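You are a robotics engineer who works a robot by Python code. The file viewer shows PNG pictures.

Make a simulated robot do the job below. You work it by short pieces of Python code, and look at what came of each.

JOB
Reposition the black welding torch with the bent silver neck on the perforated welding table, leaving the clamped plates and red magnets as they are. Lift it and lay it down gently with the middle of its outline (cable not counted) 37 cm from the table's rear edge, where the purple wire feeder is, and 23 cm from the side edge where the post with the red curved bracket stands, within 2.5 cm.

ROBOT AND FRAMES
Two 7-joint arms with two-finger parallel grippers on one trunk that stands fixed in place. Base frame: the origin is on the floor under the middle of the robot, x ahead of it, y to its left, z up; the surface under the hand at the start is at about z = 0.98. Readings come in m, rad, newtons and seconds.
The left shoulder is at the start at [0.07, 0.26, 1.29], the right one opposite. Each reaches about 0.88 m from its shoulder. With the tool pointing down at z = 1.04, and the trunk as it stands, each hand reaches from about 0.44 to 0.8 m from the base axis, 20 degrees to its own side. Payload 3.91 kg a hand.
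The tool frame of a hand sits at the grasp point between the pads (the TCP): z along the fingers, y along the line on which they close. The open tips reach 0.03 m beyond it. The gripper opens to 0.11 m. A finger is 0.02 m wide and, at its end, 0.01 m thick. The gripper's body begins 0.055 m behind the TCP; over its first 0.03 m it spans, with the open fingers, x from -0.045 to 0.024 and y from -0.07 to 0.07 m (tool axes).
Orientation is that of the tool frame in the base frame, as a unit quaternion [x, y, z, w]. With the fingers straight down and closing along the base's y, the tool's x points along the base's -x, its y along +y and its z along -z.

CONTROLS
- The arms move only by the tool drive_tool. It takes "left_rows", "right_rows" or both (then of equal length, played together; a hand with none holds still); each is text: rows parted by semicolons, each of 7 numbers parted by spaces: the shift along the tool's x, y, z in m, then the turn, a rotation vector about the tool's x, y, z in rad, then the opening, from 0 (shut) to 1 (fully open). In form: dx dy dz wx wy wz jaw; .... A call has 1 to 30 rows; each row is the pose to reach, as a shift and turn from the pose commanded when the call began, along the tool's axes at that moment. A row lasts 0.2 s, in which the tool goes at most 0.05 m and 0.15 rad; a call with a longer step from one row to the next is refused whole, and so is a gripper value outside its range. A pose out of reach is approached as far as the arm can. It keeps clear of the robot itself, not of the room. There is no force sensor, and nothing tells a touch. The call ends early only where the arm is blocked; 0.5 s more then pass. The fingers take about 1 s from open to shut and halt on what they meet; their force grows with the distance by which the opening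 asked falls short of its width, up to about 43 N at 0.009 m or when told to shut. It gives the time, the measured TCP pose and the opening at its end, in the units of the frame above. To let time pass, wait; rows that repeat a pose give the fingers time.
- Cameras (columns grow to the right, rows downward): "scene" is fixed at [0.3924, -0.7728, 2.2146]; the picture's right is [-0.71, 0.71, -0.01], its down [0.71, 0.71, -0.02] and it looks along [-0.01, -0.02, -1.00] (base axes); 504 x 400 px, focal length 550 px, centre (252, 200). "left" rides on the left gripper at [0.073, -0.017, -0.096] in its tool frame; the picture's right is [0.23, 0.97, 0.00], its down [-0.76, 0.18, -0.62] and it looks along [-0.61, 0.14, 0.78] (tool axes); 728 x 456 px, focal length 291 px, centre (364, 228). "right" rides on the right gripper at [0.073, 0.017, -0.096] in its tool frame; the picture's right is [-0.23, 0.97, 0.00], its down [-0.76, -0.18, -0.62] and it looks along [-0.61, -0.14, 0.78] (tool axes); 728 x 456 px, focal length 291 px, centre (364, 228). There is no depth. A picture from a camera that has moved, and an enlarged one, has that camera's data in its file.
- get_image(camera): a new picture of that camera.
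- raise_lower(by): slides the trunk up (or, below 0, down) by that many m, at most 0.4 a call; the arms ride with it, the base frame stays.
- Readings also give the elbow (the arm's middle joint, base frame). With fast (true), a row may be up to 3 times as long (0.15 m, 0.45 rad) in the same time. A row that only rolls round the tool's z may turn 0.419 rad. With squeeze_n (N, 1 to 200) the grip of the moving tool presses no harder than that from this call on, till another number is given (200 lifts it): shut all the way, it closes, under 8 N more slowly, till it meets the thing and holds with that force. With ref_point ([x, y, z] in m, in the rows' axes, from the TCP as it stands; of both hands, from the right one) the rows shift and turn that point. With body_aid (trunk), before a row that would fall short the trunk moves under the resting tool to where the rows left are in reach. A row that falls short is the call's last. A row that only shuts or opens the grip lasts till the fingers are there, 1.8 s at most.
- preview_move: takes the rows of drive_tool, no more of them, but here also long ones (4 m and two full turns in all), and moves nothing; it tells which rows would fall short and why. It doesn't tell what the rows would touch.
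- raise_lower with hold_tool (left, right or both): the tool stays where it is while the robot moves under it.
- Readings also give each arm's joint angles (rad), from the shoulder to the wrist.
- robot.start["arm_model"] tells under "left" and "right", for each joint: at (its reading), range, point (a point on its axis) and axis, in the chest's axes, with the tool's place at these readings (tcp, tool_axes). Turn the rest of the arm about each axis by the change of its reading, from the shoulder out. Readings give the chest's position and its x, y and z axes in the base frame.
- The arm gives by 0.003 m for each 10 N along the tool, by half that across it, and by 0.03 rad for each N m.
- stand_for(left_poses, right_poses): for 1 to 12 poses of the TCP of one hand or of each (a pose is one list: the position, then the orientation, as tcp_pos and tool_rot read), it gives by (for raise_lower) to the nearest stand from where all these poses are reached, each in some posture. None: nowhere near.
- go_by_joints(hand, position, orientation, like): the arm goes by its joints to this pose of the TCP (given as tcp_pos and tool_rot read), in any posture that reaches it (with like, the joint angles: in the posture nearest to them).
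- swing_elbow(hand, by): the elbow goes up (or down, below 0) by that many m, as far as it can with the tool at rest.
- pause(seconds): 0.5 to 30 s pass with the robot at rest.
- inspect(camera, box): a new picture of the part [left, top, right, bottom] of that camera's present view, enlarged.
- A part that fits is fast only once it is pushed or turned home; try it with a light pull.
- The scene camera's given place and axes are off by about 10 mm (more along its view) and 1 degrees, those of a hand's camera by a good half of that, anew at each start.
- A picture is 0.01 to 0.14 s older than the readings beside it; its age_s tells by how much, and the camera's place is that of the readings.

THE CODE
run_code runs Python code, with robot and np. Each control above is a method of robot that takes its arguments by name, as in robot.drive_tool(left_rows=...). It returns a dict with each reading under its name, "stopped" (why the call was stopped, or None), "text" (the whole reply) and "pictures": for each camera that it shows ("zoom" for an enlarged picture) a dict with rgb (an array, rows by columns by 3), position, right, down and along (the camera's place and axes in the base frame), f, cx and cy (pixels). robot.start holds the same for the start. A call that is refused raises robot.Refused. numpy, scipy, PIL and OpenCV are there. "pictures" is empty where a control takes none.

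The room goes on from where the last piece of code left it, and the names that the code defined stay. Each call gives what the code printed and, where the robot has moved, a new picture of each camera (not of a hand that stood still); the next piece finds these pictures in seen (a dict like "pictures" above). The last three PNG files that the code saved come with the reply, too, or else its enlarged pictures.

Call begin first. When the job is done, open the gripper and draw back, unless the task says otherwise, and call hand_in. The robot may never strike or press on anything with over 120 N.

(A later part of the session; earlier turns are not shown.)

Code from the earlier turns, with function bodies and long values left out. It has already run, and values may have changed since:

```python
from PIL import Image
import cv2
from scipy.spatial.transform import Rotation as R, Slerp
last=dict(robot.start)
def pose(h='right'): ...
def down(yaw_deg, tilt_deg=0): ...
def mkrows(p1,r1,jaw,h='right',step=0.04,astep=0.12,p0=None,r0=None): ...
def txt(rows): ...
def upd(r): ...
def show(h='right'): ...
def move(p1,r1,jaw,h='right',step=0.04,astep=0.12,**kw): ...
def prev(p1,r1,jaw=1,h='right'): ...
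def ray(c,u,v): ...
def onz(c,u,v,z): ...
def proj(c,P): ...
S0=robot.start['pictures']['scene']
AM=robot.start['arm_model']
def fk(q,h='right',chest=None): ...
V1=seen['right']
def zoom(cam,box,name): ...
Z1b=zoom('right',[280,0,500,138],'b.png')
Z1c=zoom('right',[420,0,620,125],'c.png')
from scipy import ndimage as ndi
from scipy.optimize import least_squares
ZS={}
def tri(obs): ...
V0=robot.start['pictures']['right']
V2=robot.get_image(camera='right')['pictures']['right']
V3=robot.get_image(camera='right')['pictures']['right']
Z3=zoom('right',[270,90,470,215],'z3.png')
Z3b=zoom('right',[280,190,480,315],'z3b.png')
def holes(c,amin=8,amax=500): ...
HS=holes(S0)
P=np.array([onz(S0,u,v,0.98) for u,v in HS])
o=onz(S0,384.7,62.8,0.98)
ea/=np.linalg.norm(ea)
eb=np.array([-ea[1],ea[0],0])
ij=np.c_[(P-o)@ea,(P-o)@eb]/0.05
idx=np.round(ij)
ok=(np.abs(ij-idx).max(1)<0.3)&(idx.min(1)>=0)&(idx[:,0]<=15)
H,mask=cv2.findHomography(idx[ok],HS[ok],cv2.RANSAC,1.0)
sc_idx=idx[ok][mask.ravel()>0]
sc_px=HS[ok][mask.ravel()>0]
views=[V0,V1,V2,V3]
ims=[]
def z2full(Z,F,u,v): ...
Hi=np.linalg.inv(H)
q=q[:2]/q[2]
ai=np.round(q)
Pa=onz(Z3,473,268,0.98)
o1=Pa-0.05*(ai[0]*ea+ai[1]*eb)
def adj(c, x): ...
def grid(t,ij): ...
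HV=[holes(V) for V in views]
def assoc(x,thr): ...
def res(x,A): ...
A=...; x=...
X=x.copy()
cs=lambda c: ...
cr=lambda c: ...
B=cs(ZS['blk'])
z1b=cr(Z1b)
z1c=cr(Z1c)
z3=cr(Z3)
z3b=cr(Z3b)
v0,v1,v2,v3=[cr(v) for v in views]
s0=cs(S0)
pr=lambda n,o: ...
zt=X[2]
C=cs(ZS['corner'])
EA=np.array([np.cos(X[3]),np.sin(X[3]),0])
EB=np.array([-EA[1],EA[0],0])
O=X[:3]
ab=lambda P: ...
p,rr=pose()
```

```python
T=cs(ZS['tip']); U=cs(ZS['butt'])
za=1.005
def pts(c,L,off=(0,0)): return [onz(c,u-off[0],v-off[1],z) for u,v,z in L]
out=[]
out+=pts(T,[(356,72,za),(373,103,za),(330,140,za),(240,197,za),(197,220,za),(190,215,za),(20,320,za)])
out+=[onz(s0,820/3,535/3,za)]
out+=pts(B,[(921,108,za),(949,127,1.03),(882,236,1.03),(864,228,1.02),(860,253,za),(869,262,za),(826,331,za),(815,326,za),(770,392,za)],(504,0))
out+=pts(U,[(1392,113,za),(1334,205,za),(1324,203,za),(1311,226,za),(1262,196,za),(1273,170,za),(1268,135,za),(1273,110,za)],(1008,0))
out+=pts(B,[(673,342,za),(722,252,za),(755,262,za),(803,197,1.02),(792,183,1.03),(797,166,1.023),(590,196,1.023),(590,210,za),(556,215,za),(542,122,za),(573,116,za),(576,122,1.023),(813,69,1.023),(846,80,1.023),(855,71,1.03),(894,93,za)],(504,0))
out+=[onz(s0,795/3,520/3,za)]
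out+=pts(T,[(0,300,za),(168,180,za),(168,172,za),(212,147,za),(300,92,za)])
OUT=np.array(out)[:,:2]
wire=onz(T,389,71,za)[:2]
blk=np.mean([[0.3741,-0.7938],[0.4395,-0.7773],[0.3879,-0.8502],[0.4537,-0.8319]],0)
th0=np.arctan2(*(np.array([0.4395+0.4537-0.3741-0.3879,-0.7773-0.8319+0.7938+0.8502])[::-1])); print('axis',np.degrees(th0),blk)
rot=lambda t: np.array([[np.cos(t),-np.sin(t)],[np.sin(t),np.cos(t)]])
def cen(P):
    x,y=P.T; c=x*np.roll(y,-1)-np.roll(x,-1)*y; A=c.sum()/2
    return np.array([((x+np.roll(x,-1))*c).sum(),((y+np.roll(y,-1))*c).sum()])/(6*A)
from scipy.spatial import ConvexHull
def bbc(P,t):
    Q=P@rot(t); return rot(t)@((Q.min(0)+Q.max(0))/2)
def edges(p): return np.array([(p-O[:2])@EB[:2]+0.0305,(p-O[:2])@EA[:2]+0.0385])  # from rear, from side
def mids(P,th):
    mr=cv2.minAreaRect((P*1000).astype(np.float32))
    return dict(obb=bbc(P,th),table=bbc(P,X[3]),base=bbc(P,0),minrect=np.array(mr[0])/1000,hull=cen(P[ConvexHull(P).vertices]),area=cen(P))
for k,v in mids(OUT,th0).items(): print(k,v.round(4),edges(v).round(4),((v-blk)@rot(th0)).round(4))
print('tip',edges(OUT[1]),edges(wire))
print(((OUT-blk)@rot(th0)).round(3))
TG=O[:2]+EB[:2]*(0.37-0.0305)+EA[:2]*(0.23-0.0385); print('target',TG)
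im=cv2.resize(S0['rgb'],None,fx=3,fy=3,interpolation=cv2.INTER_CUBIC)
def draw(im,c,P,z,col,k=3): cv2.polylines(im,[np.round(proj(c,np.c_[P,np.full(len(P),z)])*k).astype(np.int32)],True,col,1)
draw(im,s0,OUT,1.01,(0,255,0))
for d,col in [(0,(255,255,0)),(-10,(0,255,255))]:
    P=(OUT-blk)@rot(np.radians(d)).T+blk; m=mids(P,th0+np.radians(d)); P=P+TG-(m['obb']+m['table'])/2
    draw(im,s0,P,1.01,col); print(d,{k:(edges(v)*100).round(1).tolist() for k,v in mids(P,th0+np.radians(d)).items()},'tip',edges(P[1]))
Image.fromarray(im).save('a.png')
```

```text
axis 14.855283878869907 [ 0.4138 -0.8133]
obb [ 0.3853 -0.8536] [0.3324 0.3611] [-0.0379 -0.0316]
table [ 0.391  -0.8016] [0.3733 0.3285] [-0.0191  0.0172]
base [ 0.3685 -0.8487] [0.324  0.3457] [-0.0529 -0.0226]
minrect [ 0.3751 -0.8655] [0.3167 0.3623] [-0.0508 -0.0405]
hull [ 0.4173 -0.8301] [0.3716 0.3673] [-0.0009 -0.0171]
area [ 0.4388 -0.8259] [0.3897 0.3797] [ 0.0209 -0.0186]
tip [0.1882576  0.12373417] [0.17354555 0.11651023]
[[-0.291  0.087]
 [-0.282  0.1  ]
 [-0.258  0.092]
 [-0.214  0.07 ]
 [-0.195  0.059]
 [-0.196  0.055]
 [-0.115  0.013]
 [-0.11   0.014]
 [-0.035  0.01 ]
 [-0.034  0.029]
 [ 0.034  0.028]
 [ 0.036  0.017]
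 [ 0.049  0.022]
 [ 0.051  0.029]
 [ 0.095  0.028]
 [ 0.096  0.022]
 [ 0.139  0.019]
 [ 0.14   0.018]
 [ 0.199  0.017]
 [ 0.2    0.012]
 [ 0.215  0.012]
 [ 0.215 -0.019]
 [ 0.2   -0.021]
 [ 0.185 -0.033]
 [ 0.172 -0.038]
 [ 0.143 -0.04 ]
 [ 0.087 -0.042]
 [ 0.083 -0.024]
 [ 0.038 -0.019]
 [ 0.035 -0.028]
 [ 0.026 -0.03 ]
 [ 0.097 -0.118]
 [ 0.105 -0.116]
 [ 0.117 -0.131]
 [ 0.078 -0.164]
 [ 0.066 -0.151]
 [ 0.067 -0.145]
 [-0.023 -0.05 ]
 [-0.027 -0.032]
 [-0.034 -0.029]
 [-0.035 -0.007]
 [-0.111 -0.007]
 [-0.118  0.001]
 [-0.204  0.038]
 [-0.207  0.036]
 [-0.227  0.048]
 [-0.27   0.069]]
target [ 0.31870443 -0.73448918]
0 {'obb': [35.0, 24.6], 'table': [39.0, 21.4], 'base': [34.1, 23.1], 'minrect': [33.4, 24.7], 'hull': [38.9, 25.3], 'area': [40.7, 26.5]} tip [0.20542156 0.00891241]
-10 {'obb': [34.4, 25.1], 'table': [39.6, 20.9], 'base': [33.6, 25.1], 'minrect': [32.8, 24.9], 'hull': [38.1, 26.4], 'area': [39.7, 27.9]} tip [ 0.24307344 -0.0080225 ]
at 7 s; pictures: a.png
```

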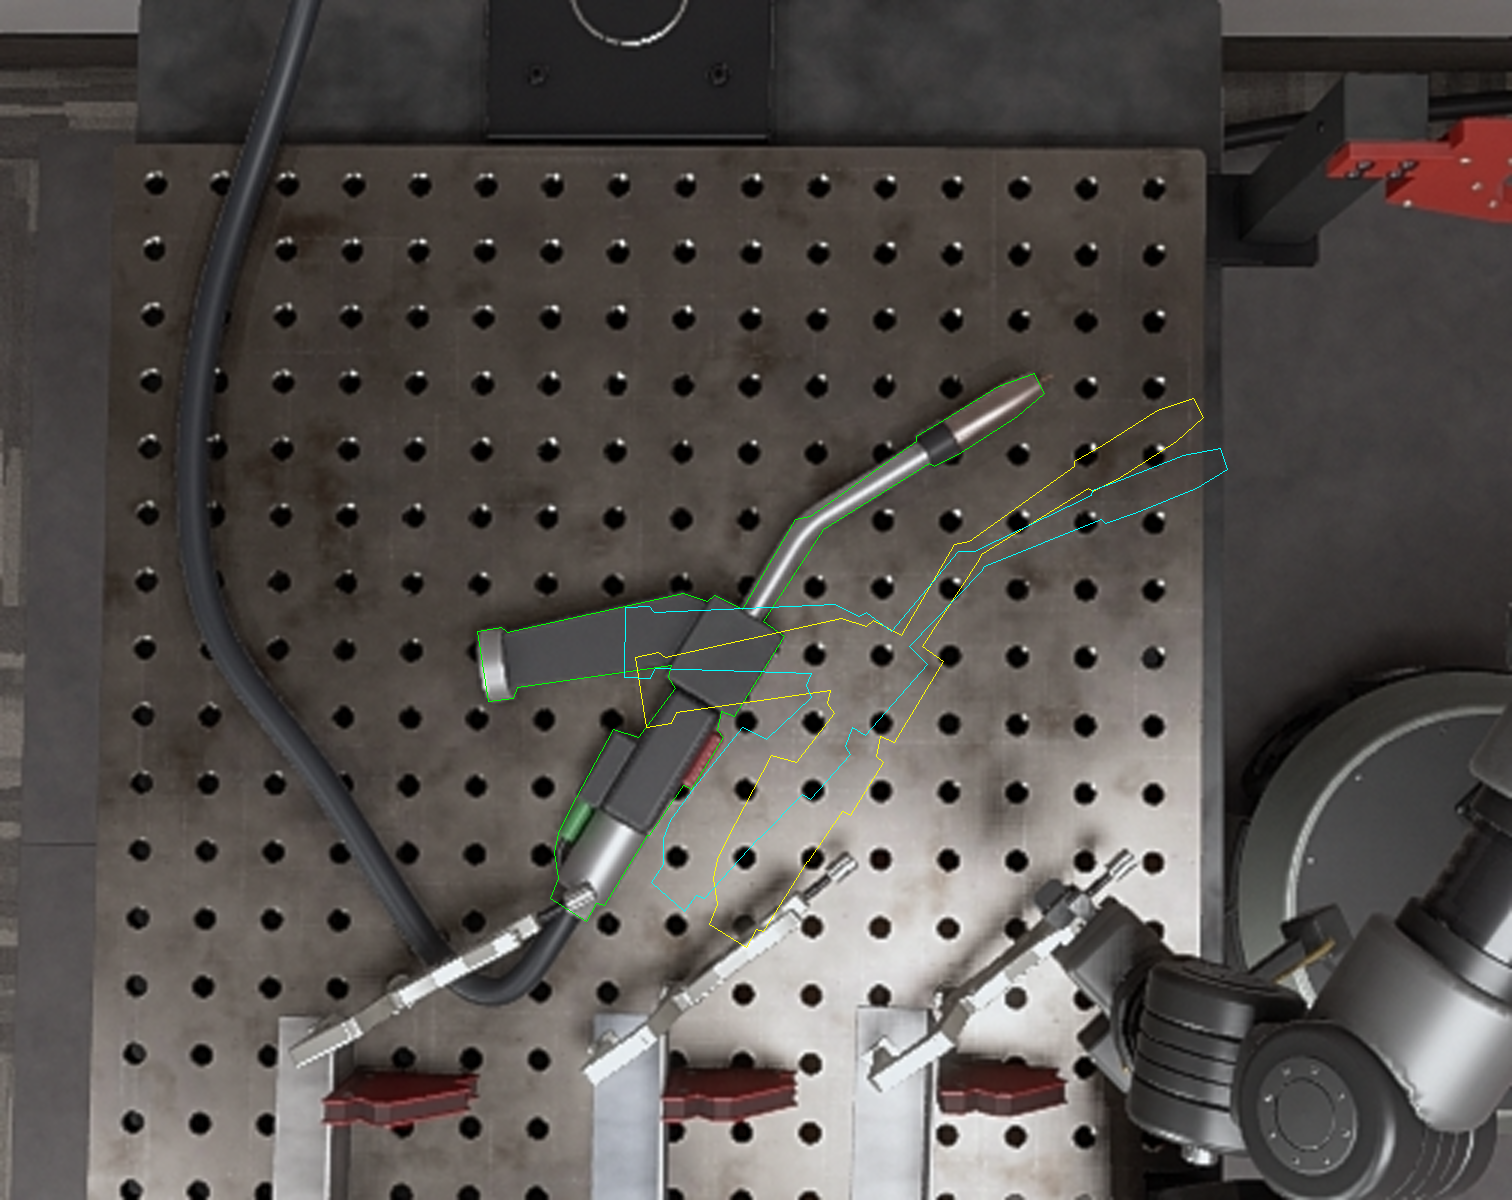

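```python
Rt=rot(th0)
dv=np.array([np.cos(np.radians(-48.8)),np.sin(np.radians(-48.8))]); nv=np.array([-dv[1],dv[0]])
gyaw=np.degrees(th0)-48.8
def gpose(tilt,s_tip=0.040,ztip=0.993):
    Rg=down(gyaw,-tilt); uv=np.array([0.026,-0.030])+s_tip*dv-0.025*nv
    tip=np.r_[blk+Rt@uv,ztip]
    return tip-Rg.apply([0,0,0.03]),Rg
lo,hi=np.array(AM['right']['range']).T
def ik(p,Rg,q0):
    def f(q):
        t,r,_=fk(q); return np.r_[(t-p)*10,(r*Rg.inv()).as_rotvec()*2,(q-q0)*0.01]
    s=least_squares(f,np.clip(q0,lo+.03,hi-.03),bounds=(lo+.02,hi-.02)); t,r,pp=fk(s.x)
    return s.x.round(2),round(np.linalg.norm(t-p),4),pp[3].round(3)
q0=np.array(last['right_joint angles']); print(last['chest position'])
for tilt in (15,20,25):
    pg,Rg=gpose(tilt); print(tilt,pg.round(4))
    for dp in ([0,0,0.12],[0,0,0],[-0.08,0.08,0]): print('  ',dp,ik(pg+dp,Rg,q0))
pg,Rg=gpose(22)
p0,r0=pose()
def chain(wps,h='right',step=0.04,astep=0.12):
    p0,r0=pose(h); rows=[]; pa,ra=p0,r0
    for pb,rb,j in wps:
        w=(ra.inv()*rb).as_rotvec(); n=int(max(1,np.ceil(np.linalg.norm(pb-pa)/step),np.ceil(np.linalg.norm(w)/astep)))
        for i in range(1,n+1):
            p=pa+(pb-pa)*i/n; r=ra*R.from_rotvec(w*i/n)
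            rows.append(list(r0.inv().apply(p-p0))+list((r0.inv()*r).as_rotvec())+[j])
        pa,ra=pb,rb
    return rows
pre=pg-Rg.apply([0,0,0.10])
rows=chain([(pre+[0,0,0.06],Rg,0.56),(pre,Rg,0.56),(pg,Rg,0.56),(pg+[-0.05,-0.01,0.005],Rg,0.56),(pg+[-0.06,0.03,0.06],Rg,0.56),(pg+[-0.085,0.08,0],Rg,0.56)])
print(len(rows)); print(robot.preview_move(right_rows=txt(rows))['text'])
```

```text
[0.0006, -0.0018, 1.2949]
15 [ 0.4594 -0.8744  1.022 ]
   [0, 0, 0.12] (array([-1.13,  2.15, -0.11,  0.4 , -0.38,  1.14,  2.36]), np.float64(0.0), array([ 0.267, -0.581,  1.35 ]))
   [0, 0, 0] (array([-1.13,  2.08, -0.17,  0.76, -0.1 ,  0.73,  2.57]), np.float64(0.0155), array([ 0.247, -0.594,  1.341]))
   [-0.08, 0.08, 0] (array([-0.6 ,  2.08, -0.52,  1.34, -0.24,  0.43,  2.46]), np.float64(0.0), array([ 0.189, -0.599,  1.418]))
20 [ 0.4573 -0.873   1.0212]
   [0, 0, 0.12] (array([-0.89,  2.12, -0.17,  0.67, -0.41,  0.89,  2.33]), np.float64(0.0), array([ 0.24 , -0.587,  1.389]))
   [0, 0, 0] (array([-1.13,  2.06, -0.13,  0.77, -0.1 ,  0.67,  2.54]), np.float64(0.0066), array([ 0.24 , -0.598,  1.338]))
   [-0.08, 0.08, 0] (array([-0.53,  1.52,  0.54,  1.24, -1.22, -0.12,  1.78]), np.float64(0.0), array([ 0.092, -0.64 ,  1.275]))
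25 [ 0.4553 -0.8716  1.0202]
   [0, 0, 0.12] (array([-0.72,  2.1 , -0.27,  0.85, -0.35,  0.71,  2.36]), np.float64(0.0), array([ 0.214, -0.593,  1.41 ]))
   [0, 0, 0] (array([-1.1 ,  2.01, -0.05,  0.81, -0.16,  0.58,  2.45]), np.float64(0.0), array([ 0.227, -0.605,  1.337]))
   [-0.08, 0.08, 0] (array([-0.77,  1.44,  0.83,  1.34, -1.18, -0.21,  1.77]), np.float64(0.0), array([ 0.066, -0.64 ,  1.257]))
22
every row is in reach
at 7 s; pictures: scene
```

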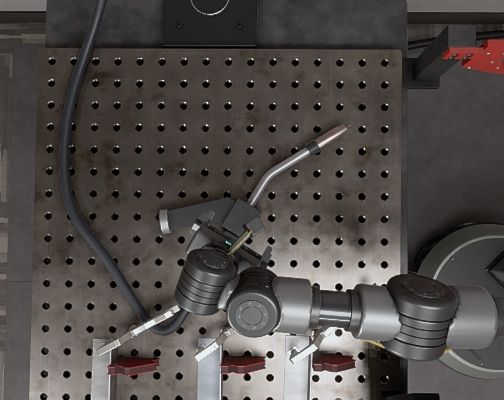

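```python
pg,Rg=gpose(25,0.044)
pre=pg-Rg.apply([0,0,0.10])
def run(wps,step=0.04,astep=0.12,**kw):
    rows=chain(wps,step=step,astep=astep); assert len(rows)<=30,len(rows)
    r=upd(robot.drive_tool(right_rows=txt(rows),**kw)); show()
    p,rr=pose(); print('err',(p-wps[-1][0]).round(4),np.degrees((rr*wps[-1][1].inv()).as_rotvec()).round(2),'chest',last['chest position'],'L',last['left_tcp_pos']); return r
r=run([(pre+[0,0,0.07],Rg,0.58),(pre,Rg,0.58)])
def overlay(c,name,P=OUT,k=2,extra=[]):
    im=cv2.resize(c['rgb'],None,fx=k,fy=k,interpolation=cv2.INTER_CUBIC)
    draw(im,c,P,1.023,(0,255,0),k)
    for Q,col in extra: cv2.polylines(im,[np.round(proj(c,Q)*k).astype(np.int32)],True,col,1)
    Image.fromarray(im).save(name)
V4=cr(robot.get_image(camera='right')['pictures']['right'])
def fing(pg,Rg,w,zt): return [(np.array([pg+Rg.apply([a,s*(w/2+b),zt]) for a,b in [(-.01,0),(.01,0),(.01,.012),(-.01,.012)]]),(255,0,255)) for s in (-1,1)]
overlay(V4,'a.png',extra=fing(pg,Rg,0.064,0.03)+fing(pg,Rg,0.064,-0.003))
```

```text
t 10.4 right [ 0.4234 -0.847   1.115 ] quat [ 0.284   0.9331 -0.065   0.211 ] w 0.0642 stopped None q [-0.449, 1.997, -0.271, 1.093, -0.572, 0.466, 2.169] elbow [0.1621, -0.6107, 1.4083]
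err [-0.0002  0.0033  0.0042] [-0.35 -0.38  0.07] chest [-0.0009, 0.0009, 1.2918] L [0.3836, -0.0411, 1.3237]
at 10 s; pictures: scene, right, a.png
```

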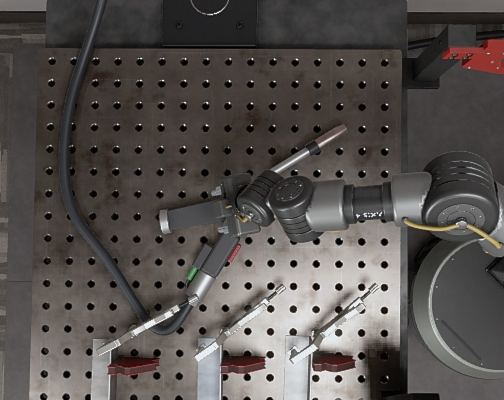

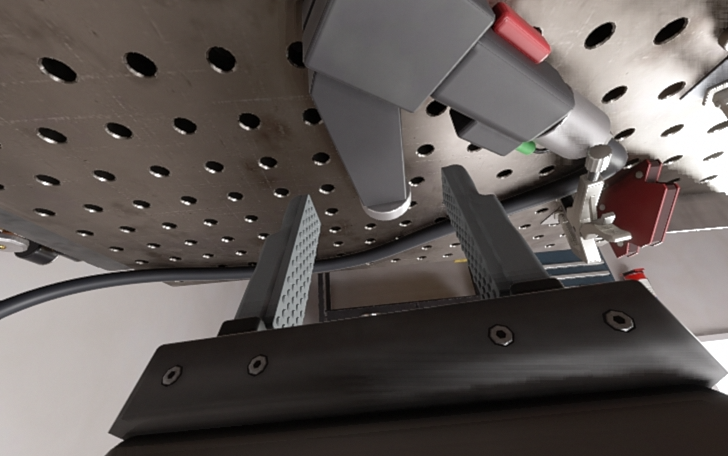

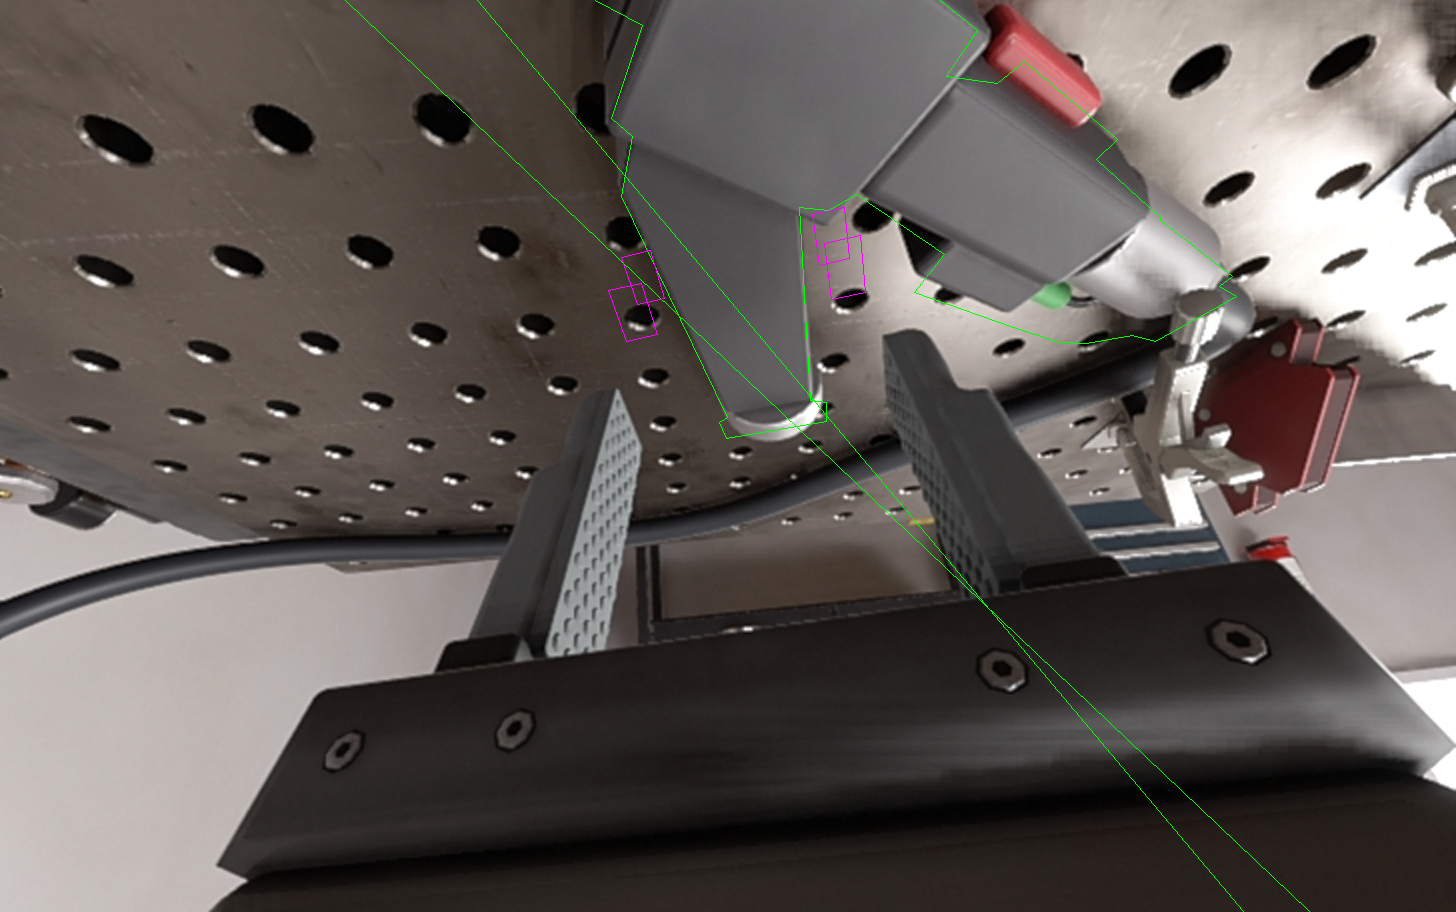

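```python
Z4=zoom('right',[520,90,680,190],'b.png')
r=run([(pg-Rg.apply([0,0,0.045]),Rg,0.58)],step=0.015)
V5=cr(robot.get_image(camera='right')['pictures']['right'])
def draw(im,c,P,z,col,k=3):
    P3=np.c_[P,np.full(len(P),z)] if P.shape[1]==2 else P
    dep=(P3-c['position'])@c['along']; q=np.round(proj(c,P3)*k).astype(int)
    for i in range(len(P3)):
        j=(i+1)%len(P3)
        if dep[i]>0.02 and dep[j]>0.02: cv2.line(im,tuple(map(int,q[i])),tuple(map(int,q[j])),col,1)
overlay(V5,'a.png',extra=fing(pg,Rg,0.064,0.03)+fing(pg,Rg,0.064,-0.003))
```

```text
t 12.1 right [ 0.4409 -0.8648  1.0589] quat [ 0.2829  0.9348 -0.061   0.206 ] w 0.0642 stopped None q [-0.826, 1.97, -0.065, 0.92, -0.431, 0.527, 2.229] elbow [0.1968, -0.6096, 1.3659]
err [-0.002  -0.0016 -0.0021] [0.23 0.08 0.3 ] chest [0.0009, -0.0007, 1.291] L [0.3848, -0.0408, 1.3225]
at 12 s; pictures: scene, right, b.png, a.png
```

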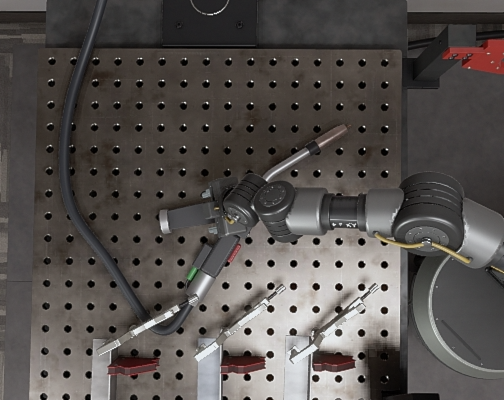

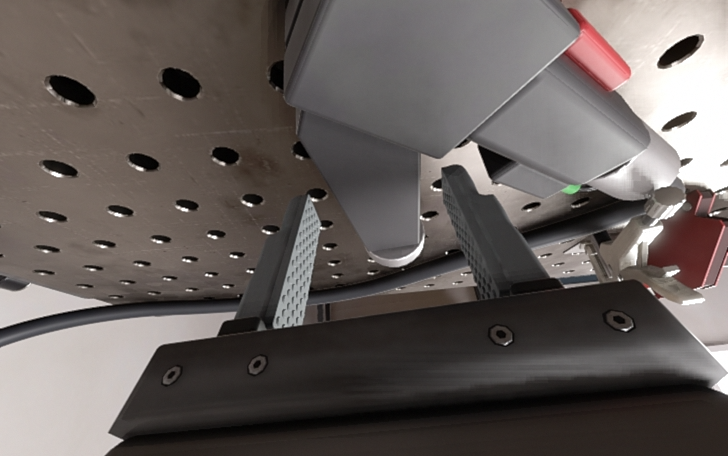

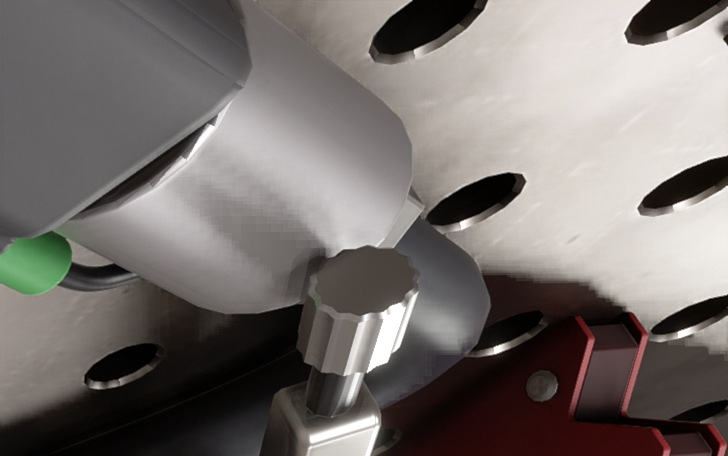

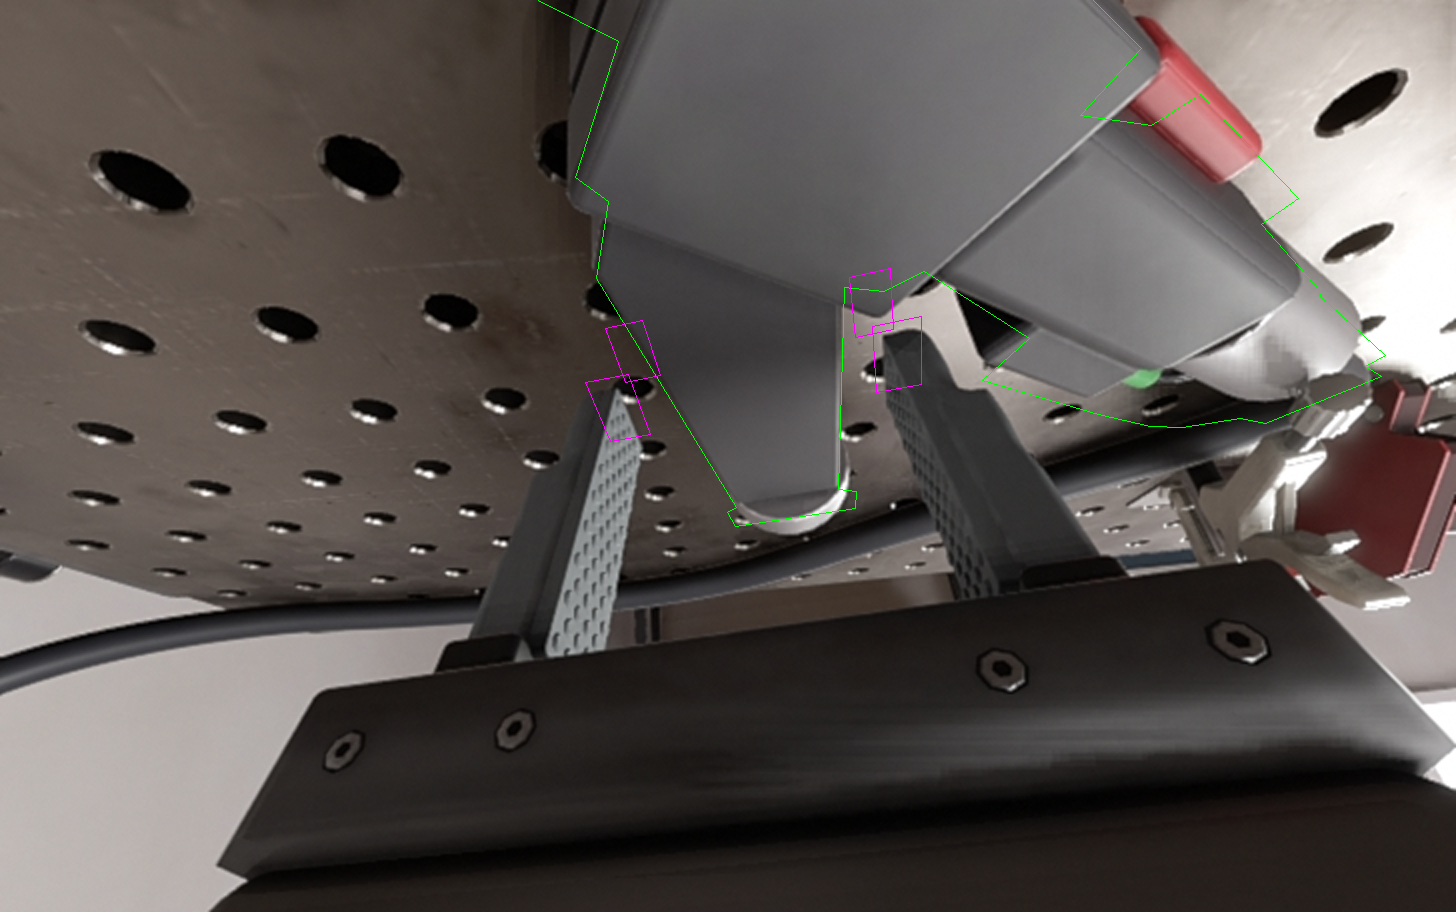

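```python
def holes2(c):
    g=cv2.cvtColor(c['rgb'],cv2.COLOR_RGB2GRAY).astype(np.uint8)
    bg=cv2.medianBlur(g,61).astype(float)
    m=(g<0.45*bg)&(bg>35); lab,n=ndi.label(m); out=[]
    for i,sl in enumerate(ndi.find_objects(lab)):
        mm=lab[sl]==i+1; a=mm.sum()
        if a<20 or a>2500 or a/mm.size<0.55 or max(mm.shape)/min(mm.shape)>3.2: continue
        if sl[0].start==0 or sl[1].start==0 or sl[1].stop==g.shape[1]: continue
        yy,xx=np.nonzero(mm); out.append((xx.mean()+sl[1].start+0.5,yy.mean()+sl[0].start+0.5))
    return np.array(out)
def refine(c):
    h=holes2(c); h=h[h[:,1]<260]
    P=np.array([onz(c,u,v,zt) for u,v in h]); ij=np.c_[(P-O)@EA,(P-O)@EB]/X[4]; k=np.round(ij)
    ok=(np.abs(ij-k).max(1)<0.2)&(np.linalg.norm(P-c['position'],axis=1)<0.45)
    G=grid(X[:5],k[ok]); h=h[ok]
    f=lambda x: np.r_[(proj(adj(c,x),G)-h).ravel(),x[:3]/0.005,x[3:]/0.003]
    s=least_squares(f,np.zeros(6),loss='soft_l1',x_scale=0.01); c2=adj(c,s.x)
    print('refine n',ok.sum(),'med',np.median(np.abs(s.fun[:-6])).round(2),'dpos',(c2['position']-c['position']).round(4),'drot',np.degrees(s.x[:3]).round(2)); return c2
refine(V4); c=refine(V5)
print(pg-Rg.apply([0,0,0.045]), pose()[0])
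for i in range(3):
    r=robot.pause(seconds=0.5); print(r['right_tcp_pos'],r['right_tool_rot'],r['chest position'])
upd(r)
```

```text
refine n 28 med 0.24 dpos [ 0.0021 -0.0001  0.0006] drot [-0.04 -0.23 -0.03]
refine n 18 med 0.21 dpos [0.0029 0.0003 0.0011] drot [ 0.18 -0.49  0.16]
[ 0.44286933 -0.86324113  1.06097308] [ 0.4409 -0.8648  1.0589]
[0.4408, -0.8647, 1.059] [0.283, 0.935, -0.061, 0.206] [0.0008, -0.0006, 1.291]
[0.4407, -0.8646, 1.0592] [0.283, 0.935, -0.062, 0.207] [0.0007, -0.0004, 1.291]
[0.4407, -0.8646, 1.0593] [0.283, 0.935, -0.062, 0.207] [0.0007, -0.0004, 1.291]
at 14 s; pictures: scene
```

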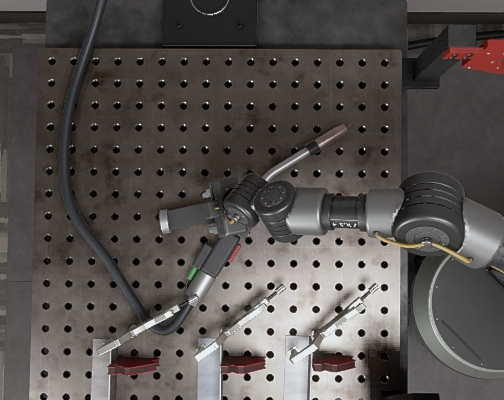

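```python
CMD=[np.array([0.443,-0.8645,1.060]),Rg]
def chain(wps,h='right',step=0.04,astep=0.12):
    p0,r0=CMD; rows=[]; pa,ra=p0,r0
    for pb,rb,j in wps:
        w=(ra.inv()*rb).as_rotvec(); n=int(max(1,np.ceil(np.linalg.norm(pb-pa)/step),np.ceil(np.linalg.norm(w)/astep)))
        for i in range(1,n+1):
            p=pa+(pb-pa)*i/n; r=ra*R.from_rotvec(w*i/n)
            rows.append(list(r0.inv().apply(p-p0))+list((r0.inv()*r).as_rotvec())+[j])
        pa,ra=pb,rb
    return rows
def run(wps,step=0.04,astep=0.12,**kw):
    rows=chain(wps,step=step,astep=astep); assert len(rows)<=30,len(rows)
    r=upd(robot.drive_tool(right_rows=txt(rows),**kw)); show()
    CMD[0],CMD[1]=np.array(wps[-1][0]),wps[-1][1]
    if 'short' in r['text'] or r['stopped']: print(r['text'])
    p,rr=pose(); print('err',(p-wps[-1][0]).round(4),np.degrees((rr*wps[-1][1].inv()).as_rotvec()).round(2),'chest',last['chest position']); return r
r=run([(pg,Rg,0.58)],step=0.007)
V6=refine(cr(robot.get_image(camera='right')['pictures']['right']))
overlay(V6,'a.png')
```

```text
t 15.5 right [ 0.4568 -0.8768  1.0189] quat [ 0.2829  0.9345 -0.062   0.2069] w 0.0642 stopped None q [-1.182, 2.016, -0.017, 0.75, -0.124, 0.613, 2.477] elbow [0.2343, -0.6014, 1.3277]
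err [-0.0018 -0.0029 -0.0013] [0.09 0.01 0.28] chest [0.0009, -0.0008, 1.2962]
refine n 8 med 0.24 dpos [ 0.0012 -0.0006 -0.0004] drot [-0.08 -0.09  0.11]
at 16 s; pictures: scene, right, a.png
```

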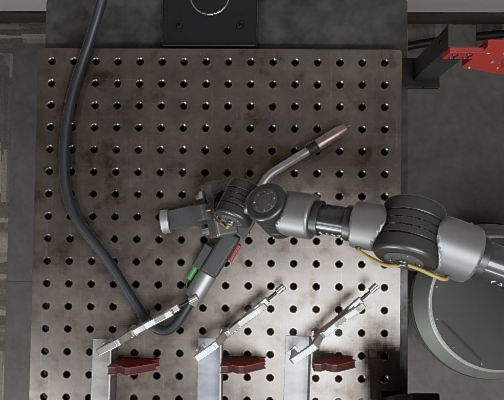

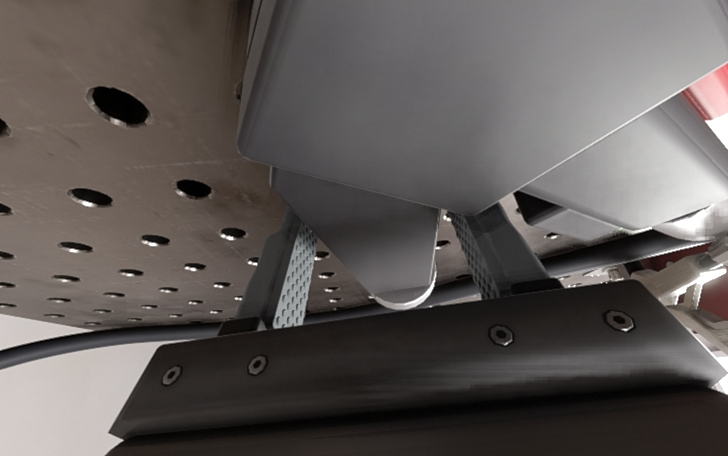

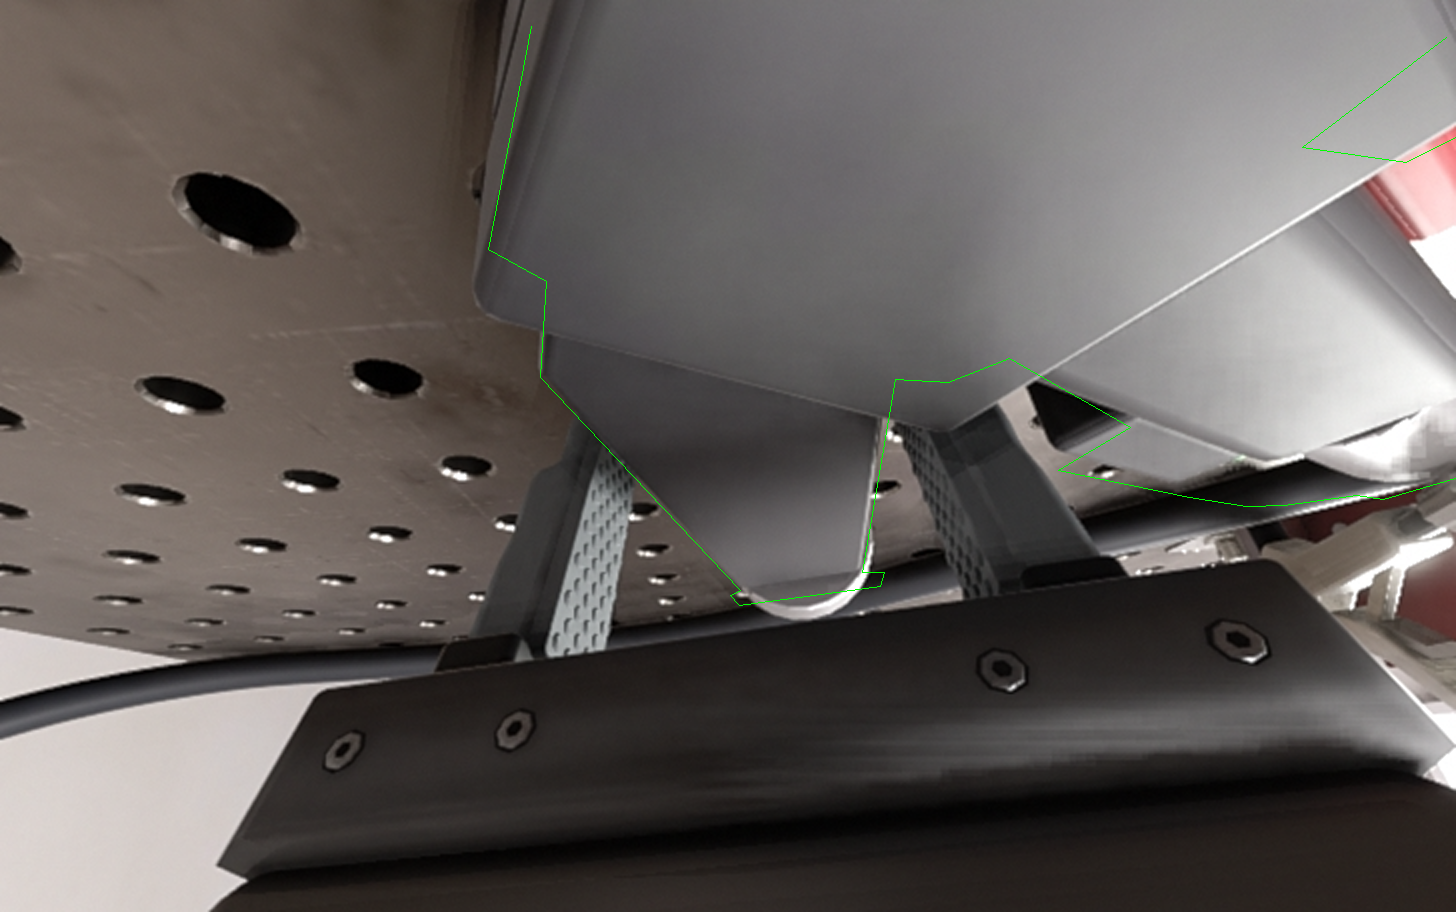

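```python
pc=pg+Rg.apply([0,0.002,0])
r=run([(pc,Rg,0.58),(pc,Rg,0.52),(pc,Rg,0.48),(pc,Rg,0.45),(pc,Rg,0.42),(pc,Rg,0.38),(pc,Rg,0.0),(pc,Rg,0.0)])
V7raw=robot.get_image(camera='right')['pictures']['right']; V7=refine(cr(V7raw))
overlay(V7,'a.png')
ZG0=robot.inspect(camera='scene',box=[110,110,400,340])['pictures']['zoom']
im=cv2.resize(ZG0['rgb'],None,fx=2,fy=2,interpolation=cv2.INTER_CUBIC); draw(im,cs(ZG0),OUT,1.01,(0,255,0),2); Image.fromarray(im).save('b.png')
```

```text
t 17.8 right [ 0.459  -0.8741  1.0188] quat [ 0.284   0.9341 -0.062   0.207 ] w 0.0482 stopped None q [-1.178, 2.019, -0.031, 0.757, -0.112, 0.607, 2.491] elbow [0.2321, -0.6004, 1.3267]
err [-0.0008 -0.0019 -0.0014] [ 0.1  -0.02  0.14] chest [0.0005, -0.0013, 1.2962]
refine n 6 med 0.29 dpos [ 0.0014 -0.0019 -0.0001] drot [-0.06 -0.14  0.09]
at 18 s; pictures: scene, right, a.png, b.png
```

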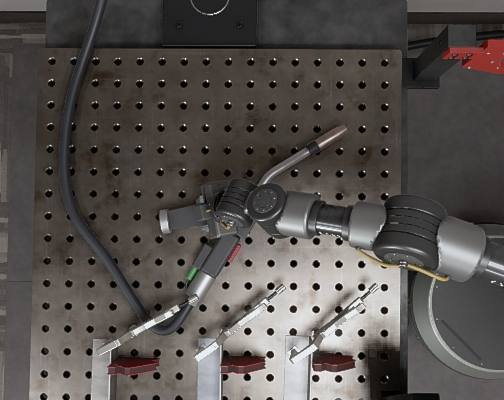

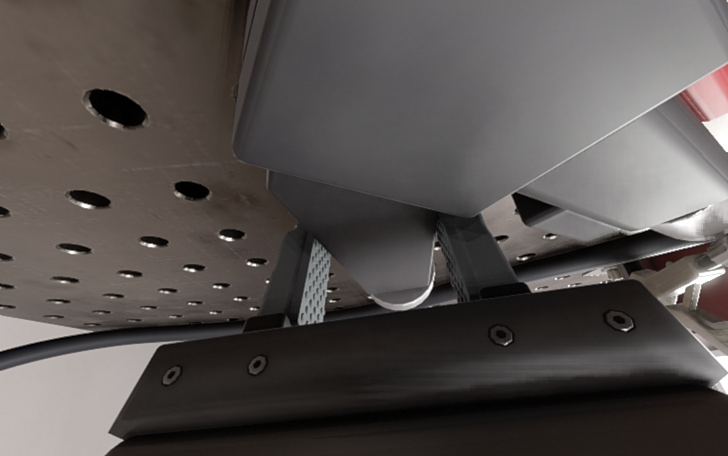

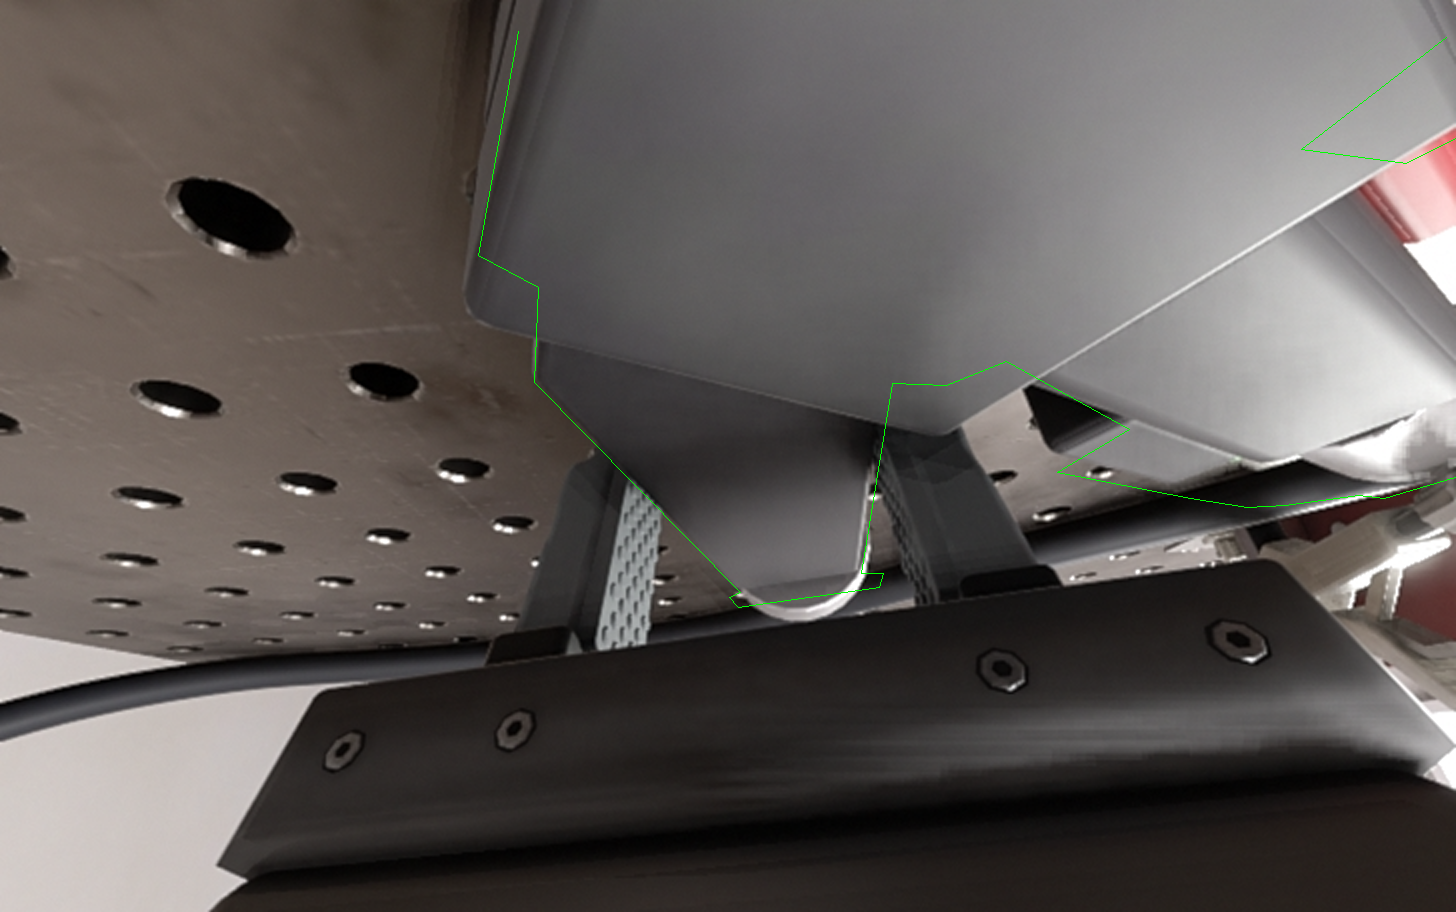

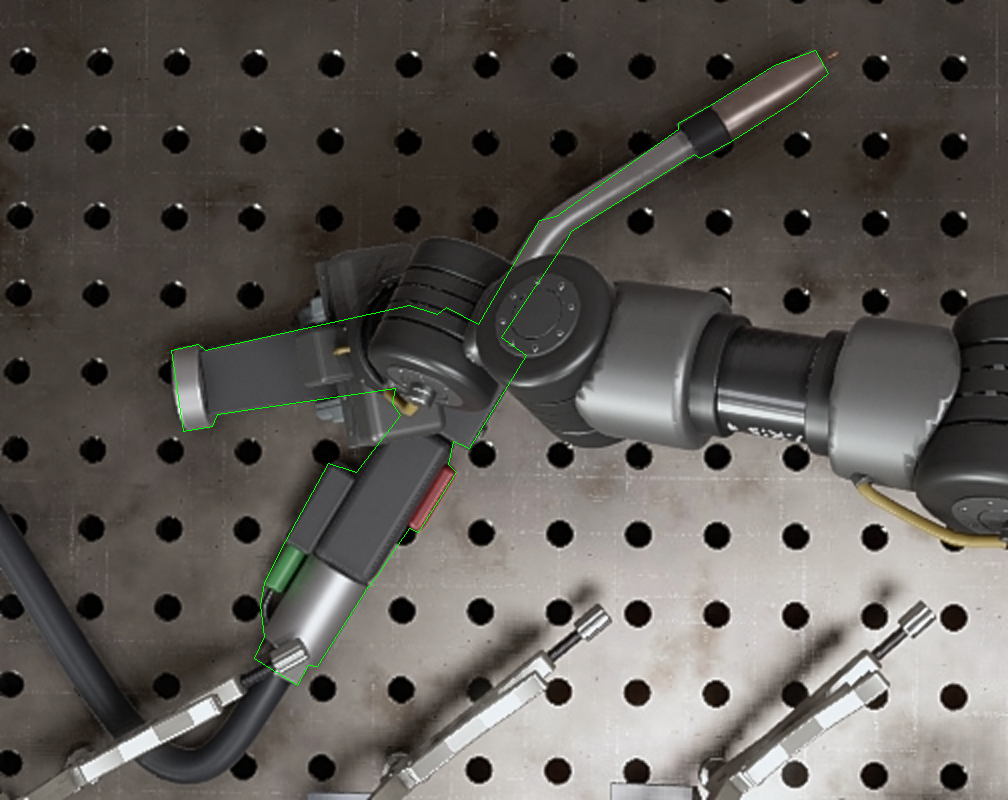

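```python
uh=np.r_[Rt[:,0],0]; vh=np.r_[Rt[:,1],0]; zh=np.array([0,0,1.])
PIV=np.r_[blk,1.005]+0.195*uh
def tp(du,dv_,dz,pitch=0,yaw=0,jaw=0,roll=0):
    Q=R.from_rotvec(zh*np.radians(yaw))*R.from_rotvec(vh*np.radians(pitch))*R.from_rotvec(uh*np.radians(roll))  # +pitch: neck up
    return (PIV+Q.apply(pc-PIV)+du*uh+dv_*vh+dz*zh, Q*Rg, jaw)
print(tp(0,0,0,3)[0]-pc)
def uvof(P): return ((np.array(P)[:2]-blk)@Rt).round(3)
C2=cs(ZS['cl2'])
print('c2 screw',uvof(onz(C2,880-504,465-400,1.034)),'c2 handle',uvof(onz(C2,815-504,518-400,1.034)),'post',uvof(onz(C2,640-504,645-400,0.985)))
print('c1 handle',uvof(onz(U,1243-1008,230,1.034)),'post',uvof(onz(U,1062-1008,320,0.985)),'cable',[uvof(onz(U,a-1008,b,0.995)) for a,b in [(1280,235),(1230,305),(1185,322),(1140,300),(1090,230)]])
def look(name='b.png',box=[110,110,420,356],P=None):
    Z=robot.inspect(camera='scene',box=box)['pictures']['zoom']
    im=cv2.resize(Z['rgb'],None,fx=2,fy=2,interpolation=cv2.INTER_CUBIC)
    if P is not None: draw(im,cs(Z),P,1.01,(0,255,0),2)
    Image.fromarray(im).save(name); return Z
def slip(name='a.png'):
    V=robot.get_image(camera='right')['pictures']['right']
    e=cv2.Canny(cv2.GaussianBlur(V7raw['rgb'],(3,3),0),15,40); im=V['rgb'].copy(); im[e>0]=(0.5*im[e>0]+[0,127,0]).astype(np.uint8)
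    Image.fromarray(cv2.resize(im,None,fx=1.6,fy=1.6)).save(name); return V
r=run([tp(0,0,0,1),tp(-0.001,0,0.0005,2),tp(-0.002,0,0.001,3),tp(-0.003,0,0.001,3.5)])
V8=slip(); look()
```

```text
[0.00098784 0.00026202 0.00864991]
c2 screw [0.076 0.151] c2 handle [0.118 0.136] post [0.233 0.093]
c1 handle [ 0.23  -0.017] post [ 0.334 -0.079] cable [array([0.23, 0.  ]), array([ 0.276, -0.004]), array([ 0.297, -0.02 ]), array([ 0.299, -0.047]), array([ 0.281, -0.091])]
t 19.2 right [ 0.4588 -0.8772  1.0241] quat [ 0.2749  0.9397 -0.083   0.1859] w 0.0482 stopped None q [-1.166, 2.051, -0.07, 0.75, -0.148, 0.62, 2.473] elbow [0.2407, -0.5978, 1.3329]
err [ 0.0007 -0.0045 -0.0072] [-0.71 -0.26  0.67] chest [0.0012, -0.0022, 1.2968]
at 19 s; pictures: scene, right, a.png, b.png
```

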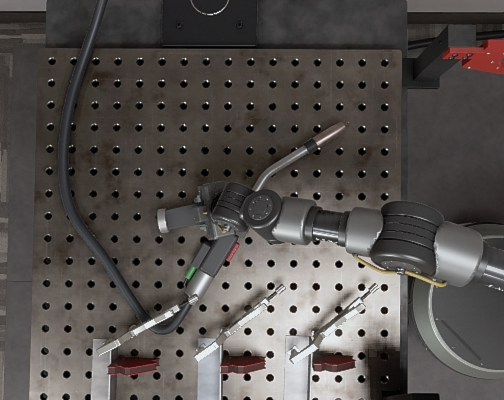

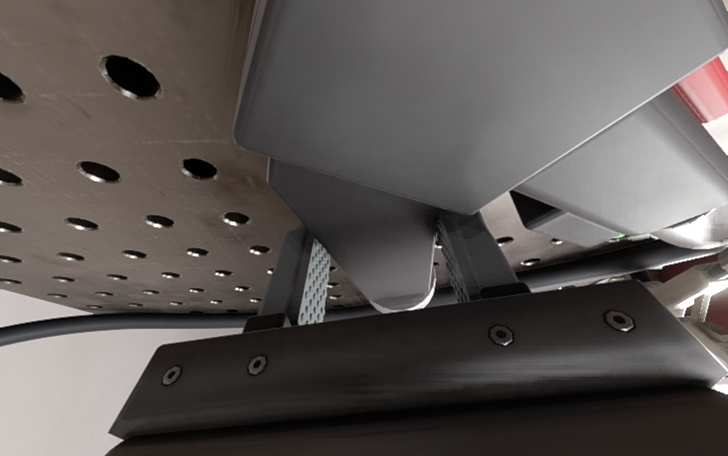

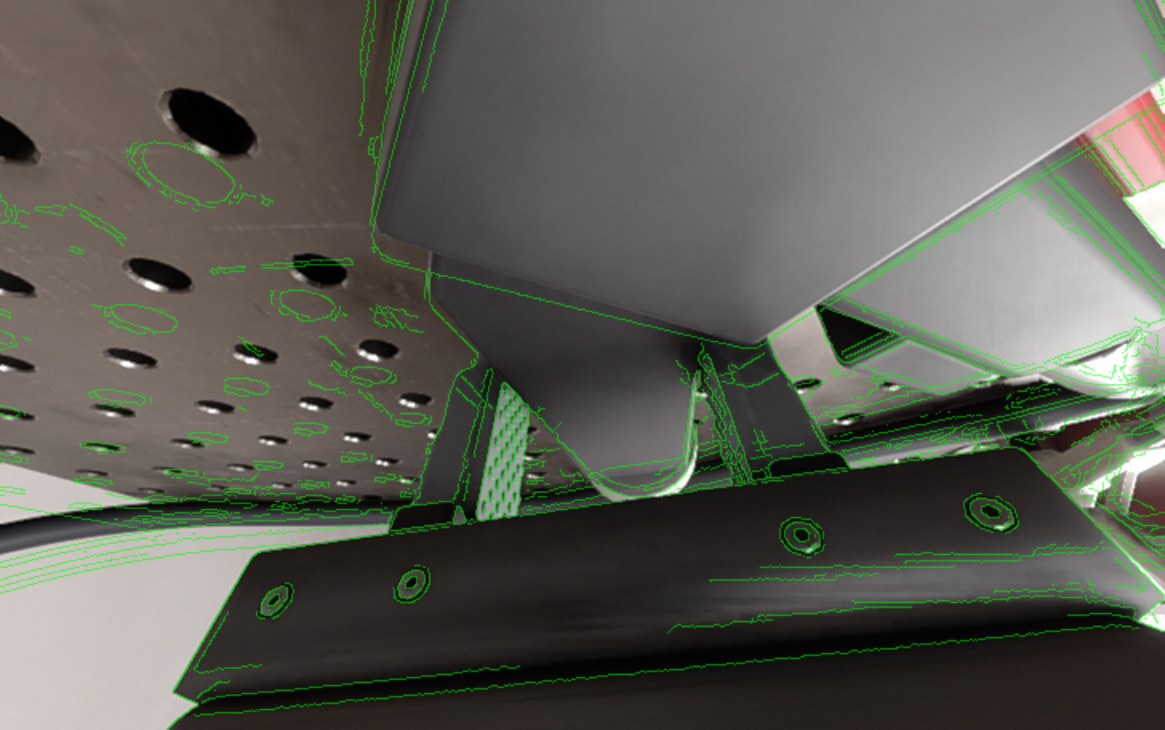

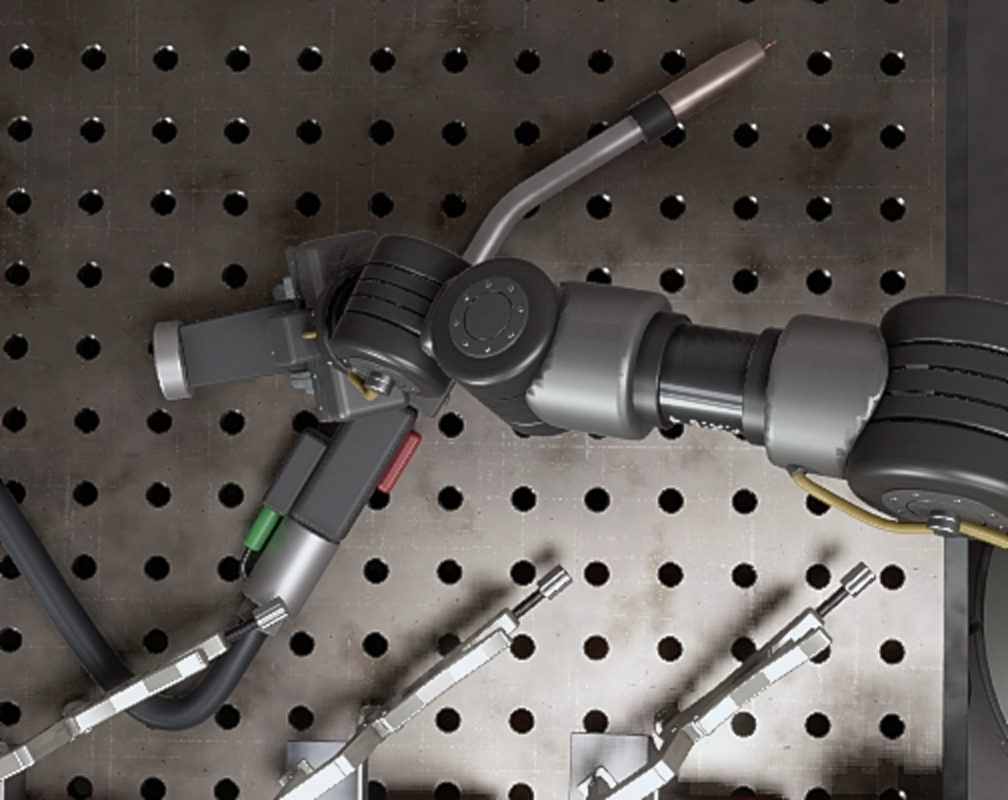

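```python
def crop(V,box,k=6):
    l,t,r_,b=box; return cv2.resize(V['rgb'][t:b,l:r_],None,fx=k,fy=k,interpolation=cv2.INTER_CUBIC)
upd(robot.pause(seconds=1.0)); show()
V9=robot.get_image(camera='right')['pictures']['right']
c8=refine(cr(V8)); c9=refine(cr(V9))
print(c8['position']-V7['position'])
Mx=lambda c: np.c_[c['right'],c['down'],c['along']]
dR=R.from_matrix(Mx(c8)@Mx(V7).T); dh=np.r_[Rt@dv,0]; nh=np.r_[Rt@nv,0]
w=np.degrees(dR.as_rotvec()); print('hand rot d,n,z',w@dh,w@nh,w[2])
print('grip moved',c8['position']+dR.apply(pc-V7['position'])-pc)
rowsim=[np.hstack([crop(V,b,5) for b in [(215,125,295,205),(360,250,440,330),(440,170,520,250),(648,60,728,140)]]) for V in (V7raw,V8,V9)]
Image.fromarray(np.vstack(rowsim)).save('a.png')
```

```text
t 20.2 right [ 0.4587 -0.8772  1.0242] quat [ 0.2749  0.9397 -0.083   0.1859] w 0.0482 stopped None q [-1.168, 2.051, -0.068, 0.749, -0.148, 0.621, 2.473] elbow [0.2407, -0.5978, 1.3329]
refine n 7 med 0.19 dpos [ 0.002  -0.0005 -0.0004] drot [-0.04 -0.05  0.1 ]
refine n 8 med 0.14 dpos [ 0.0021 -0.0005 -0.0003] drot [-0.05 -0.07  0.11]
[ 0.00342879 -0.00260018  0.00850114]
hand rot d,n,z -2.989624533711457 1.6470787357112342 0.7104124990962003
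grip moved [ 0.00148681 -0.00296537  0.00579617]
at 20 s; pictures: scene, a.png
```

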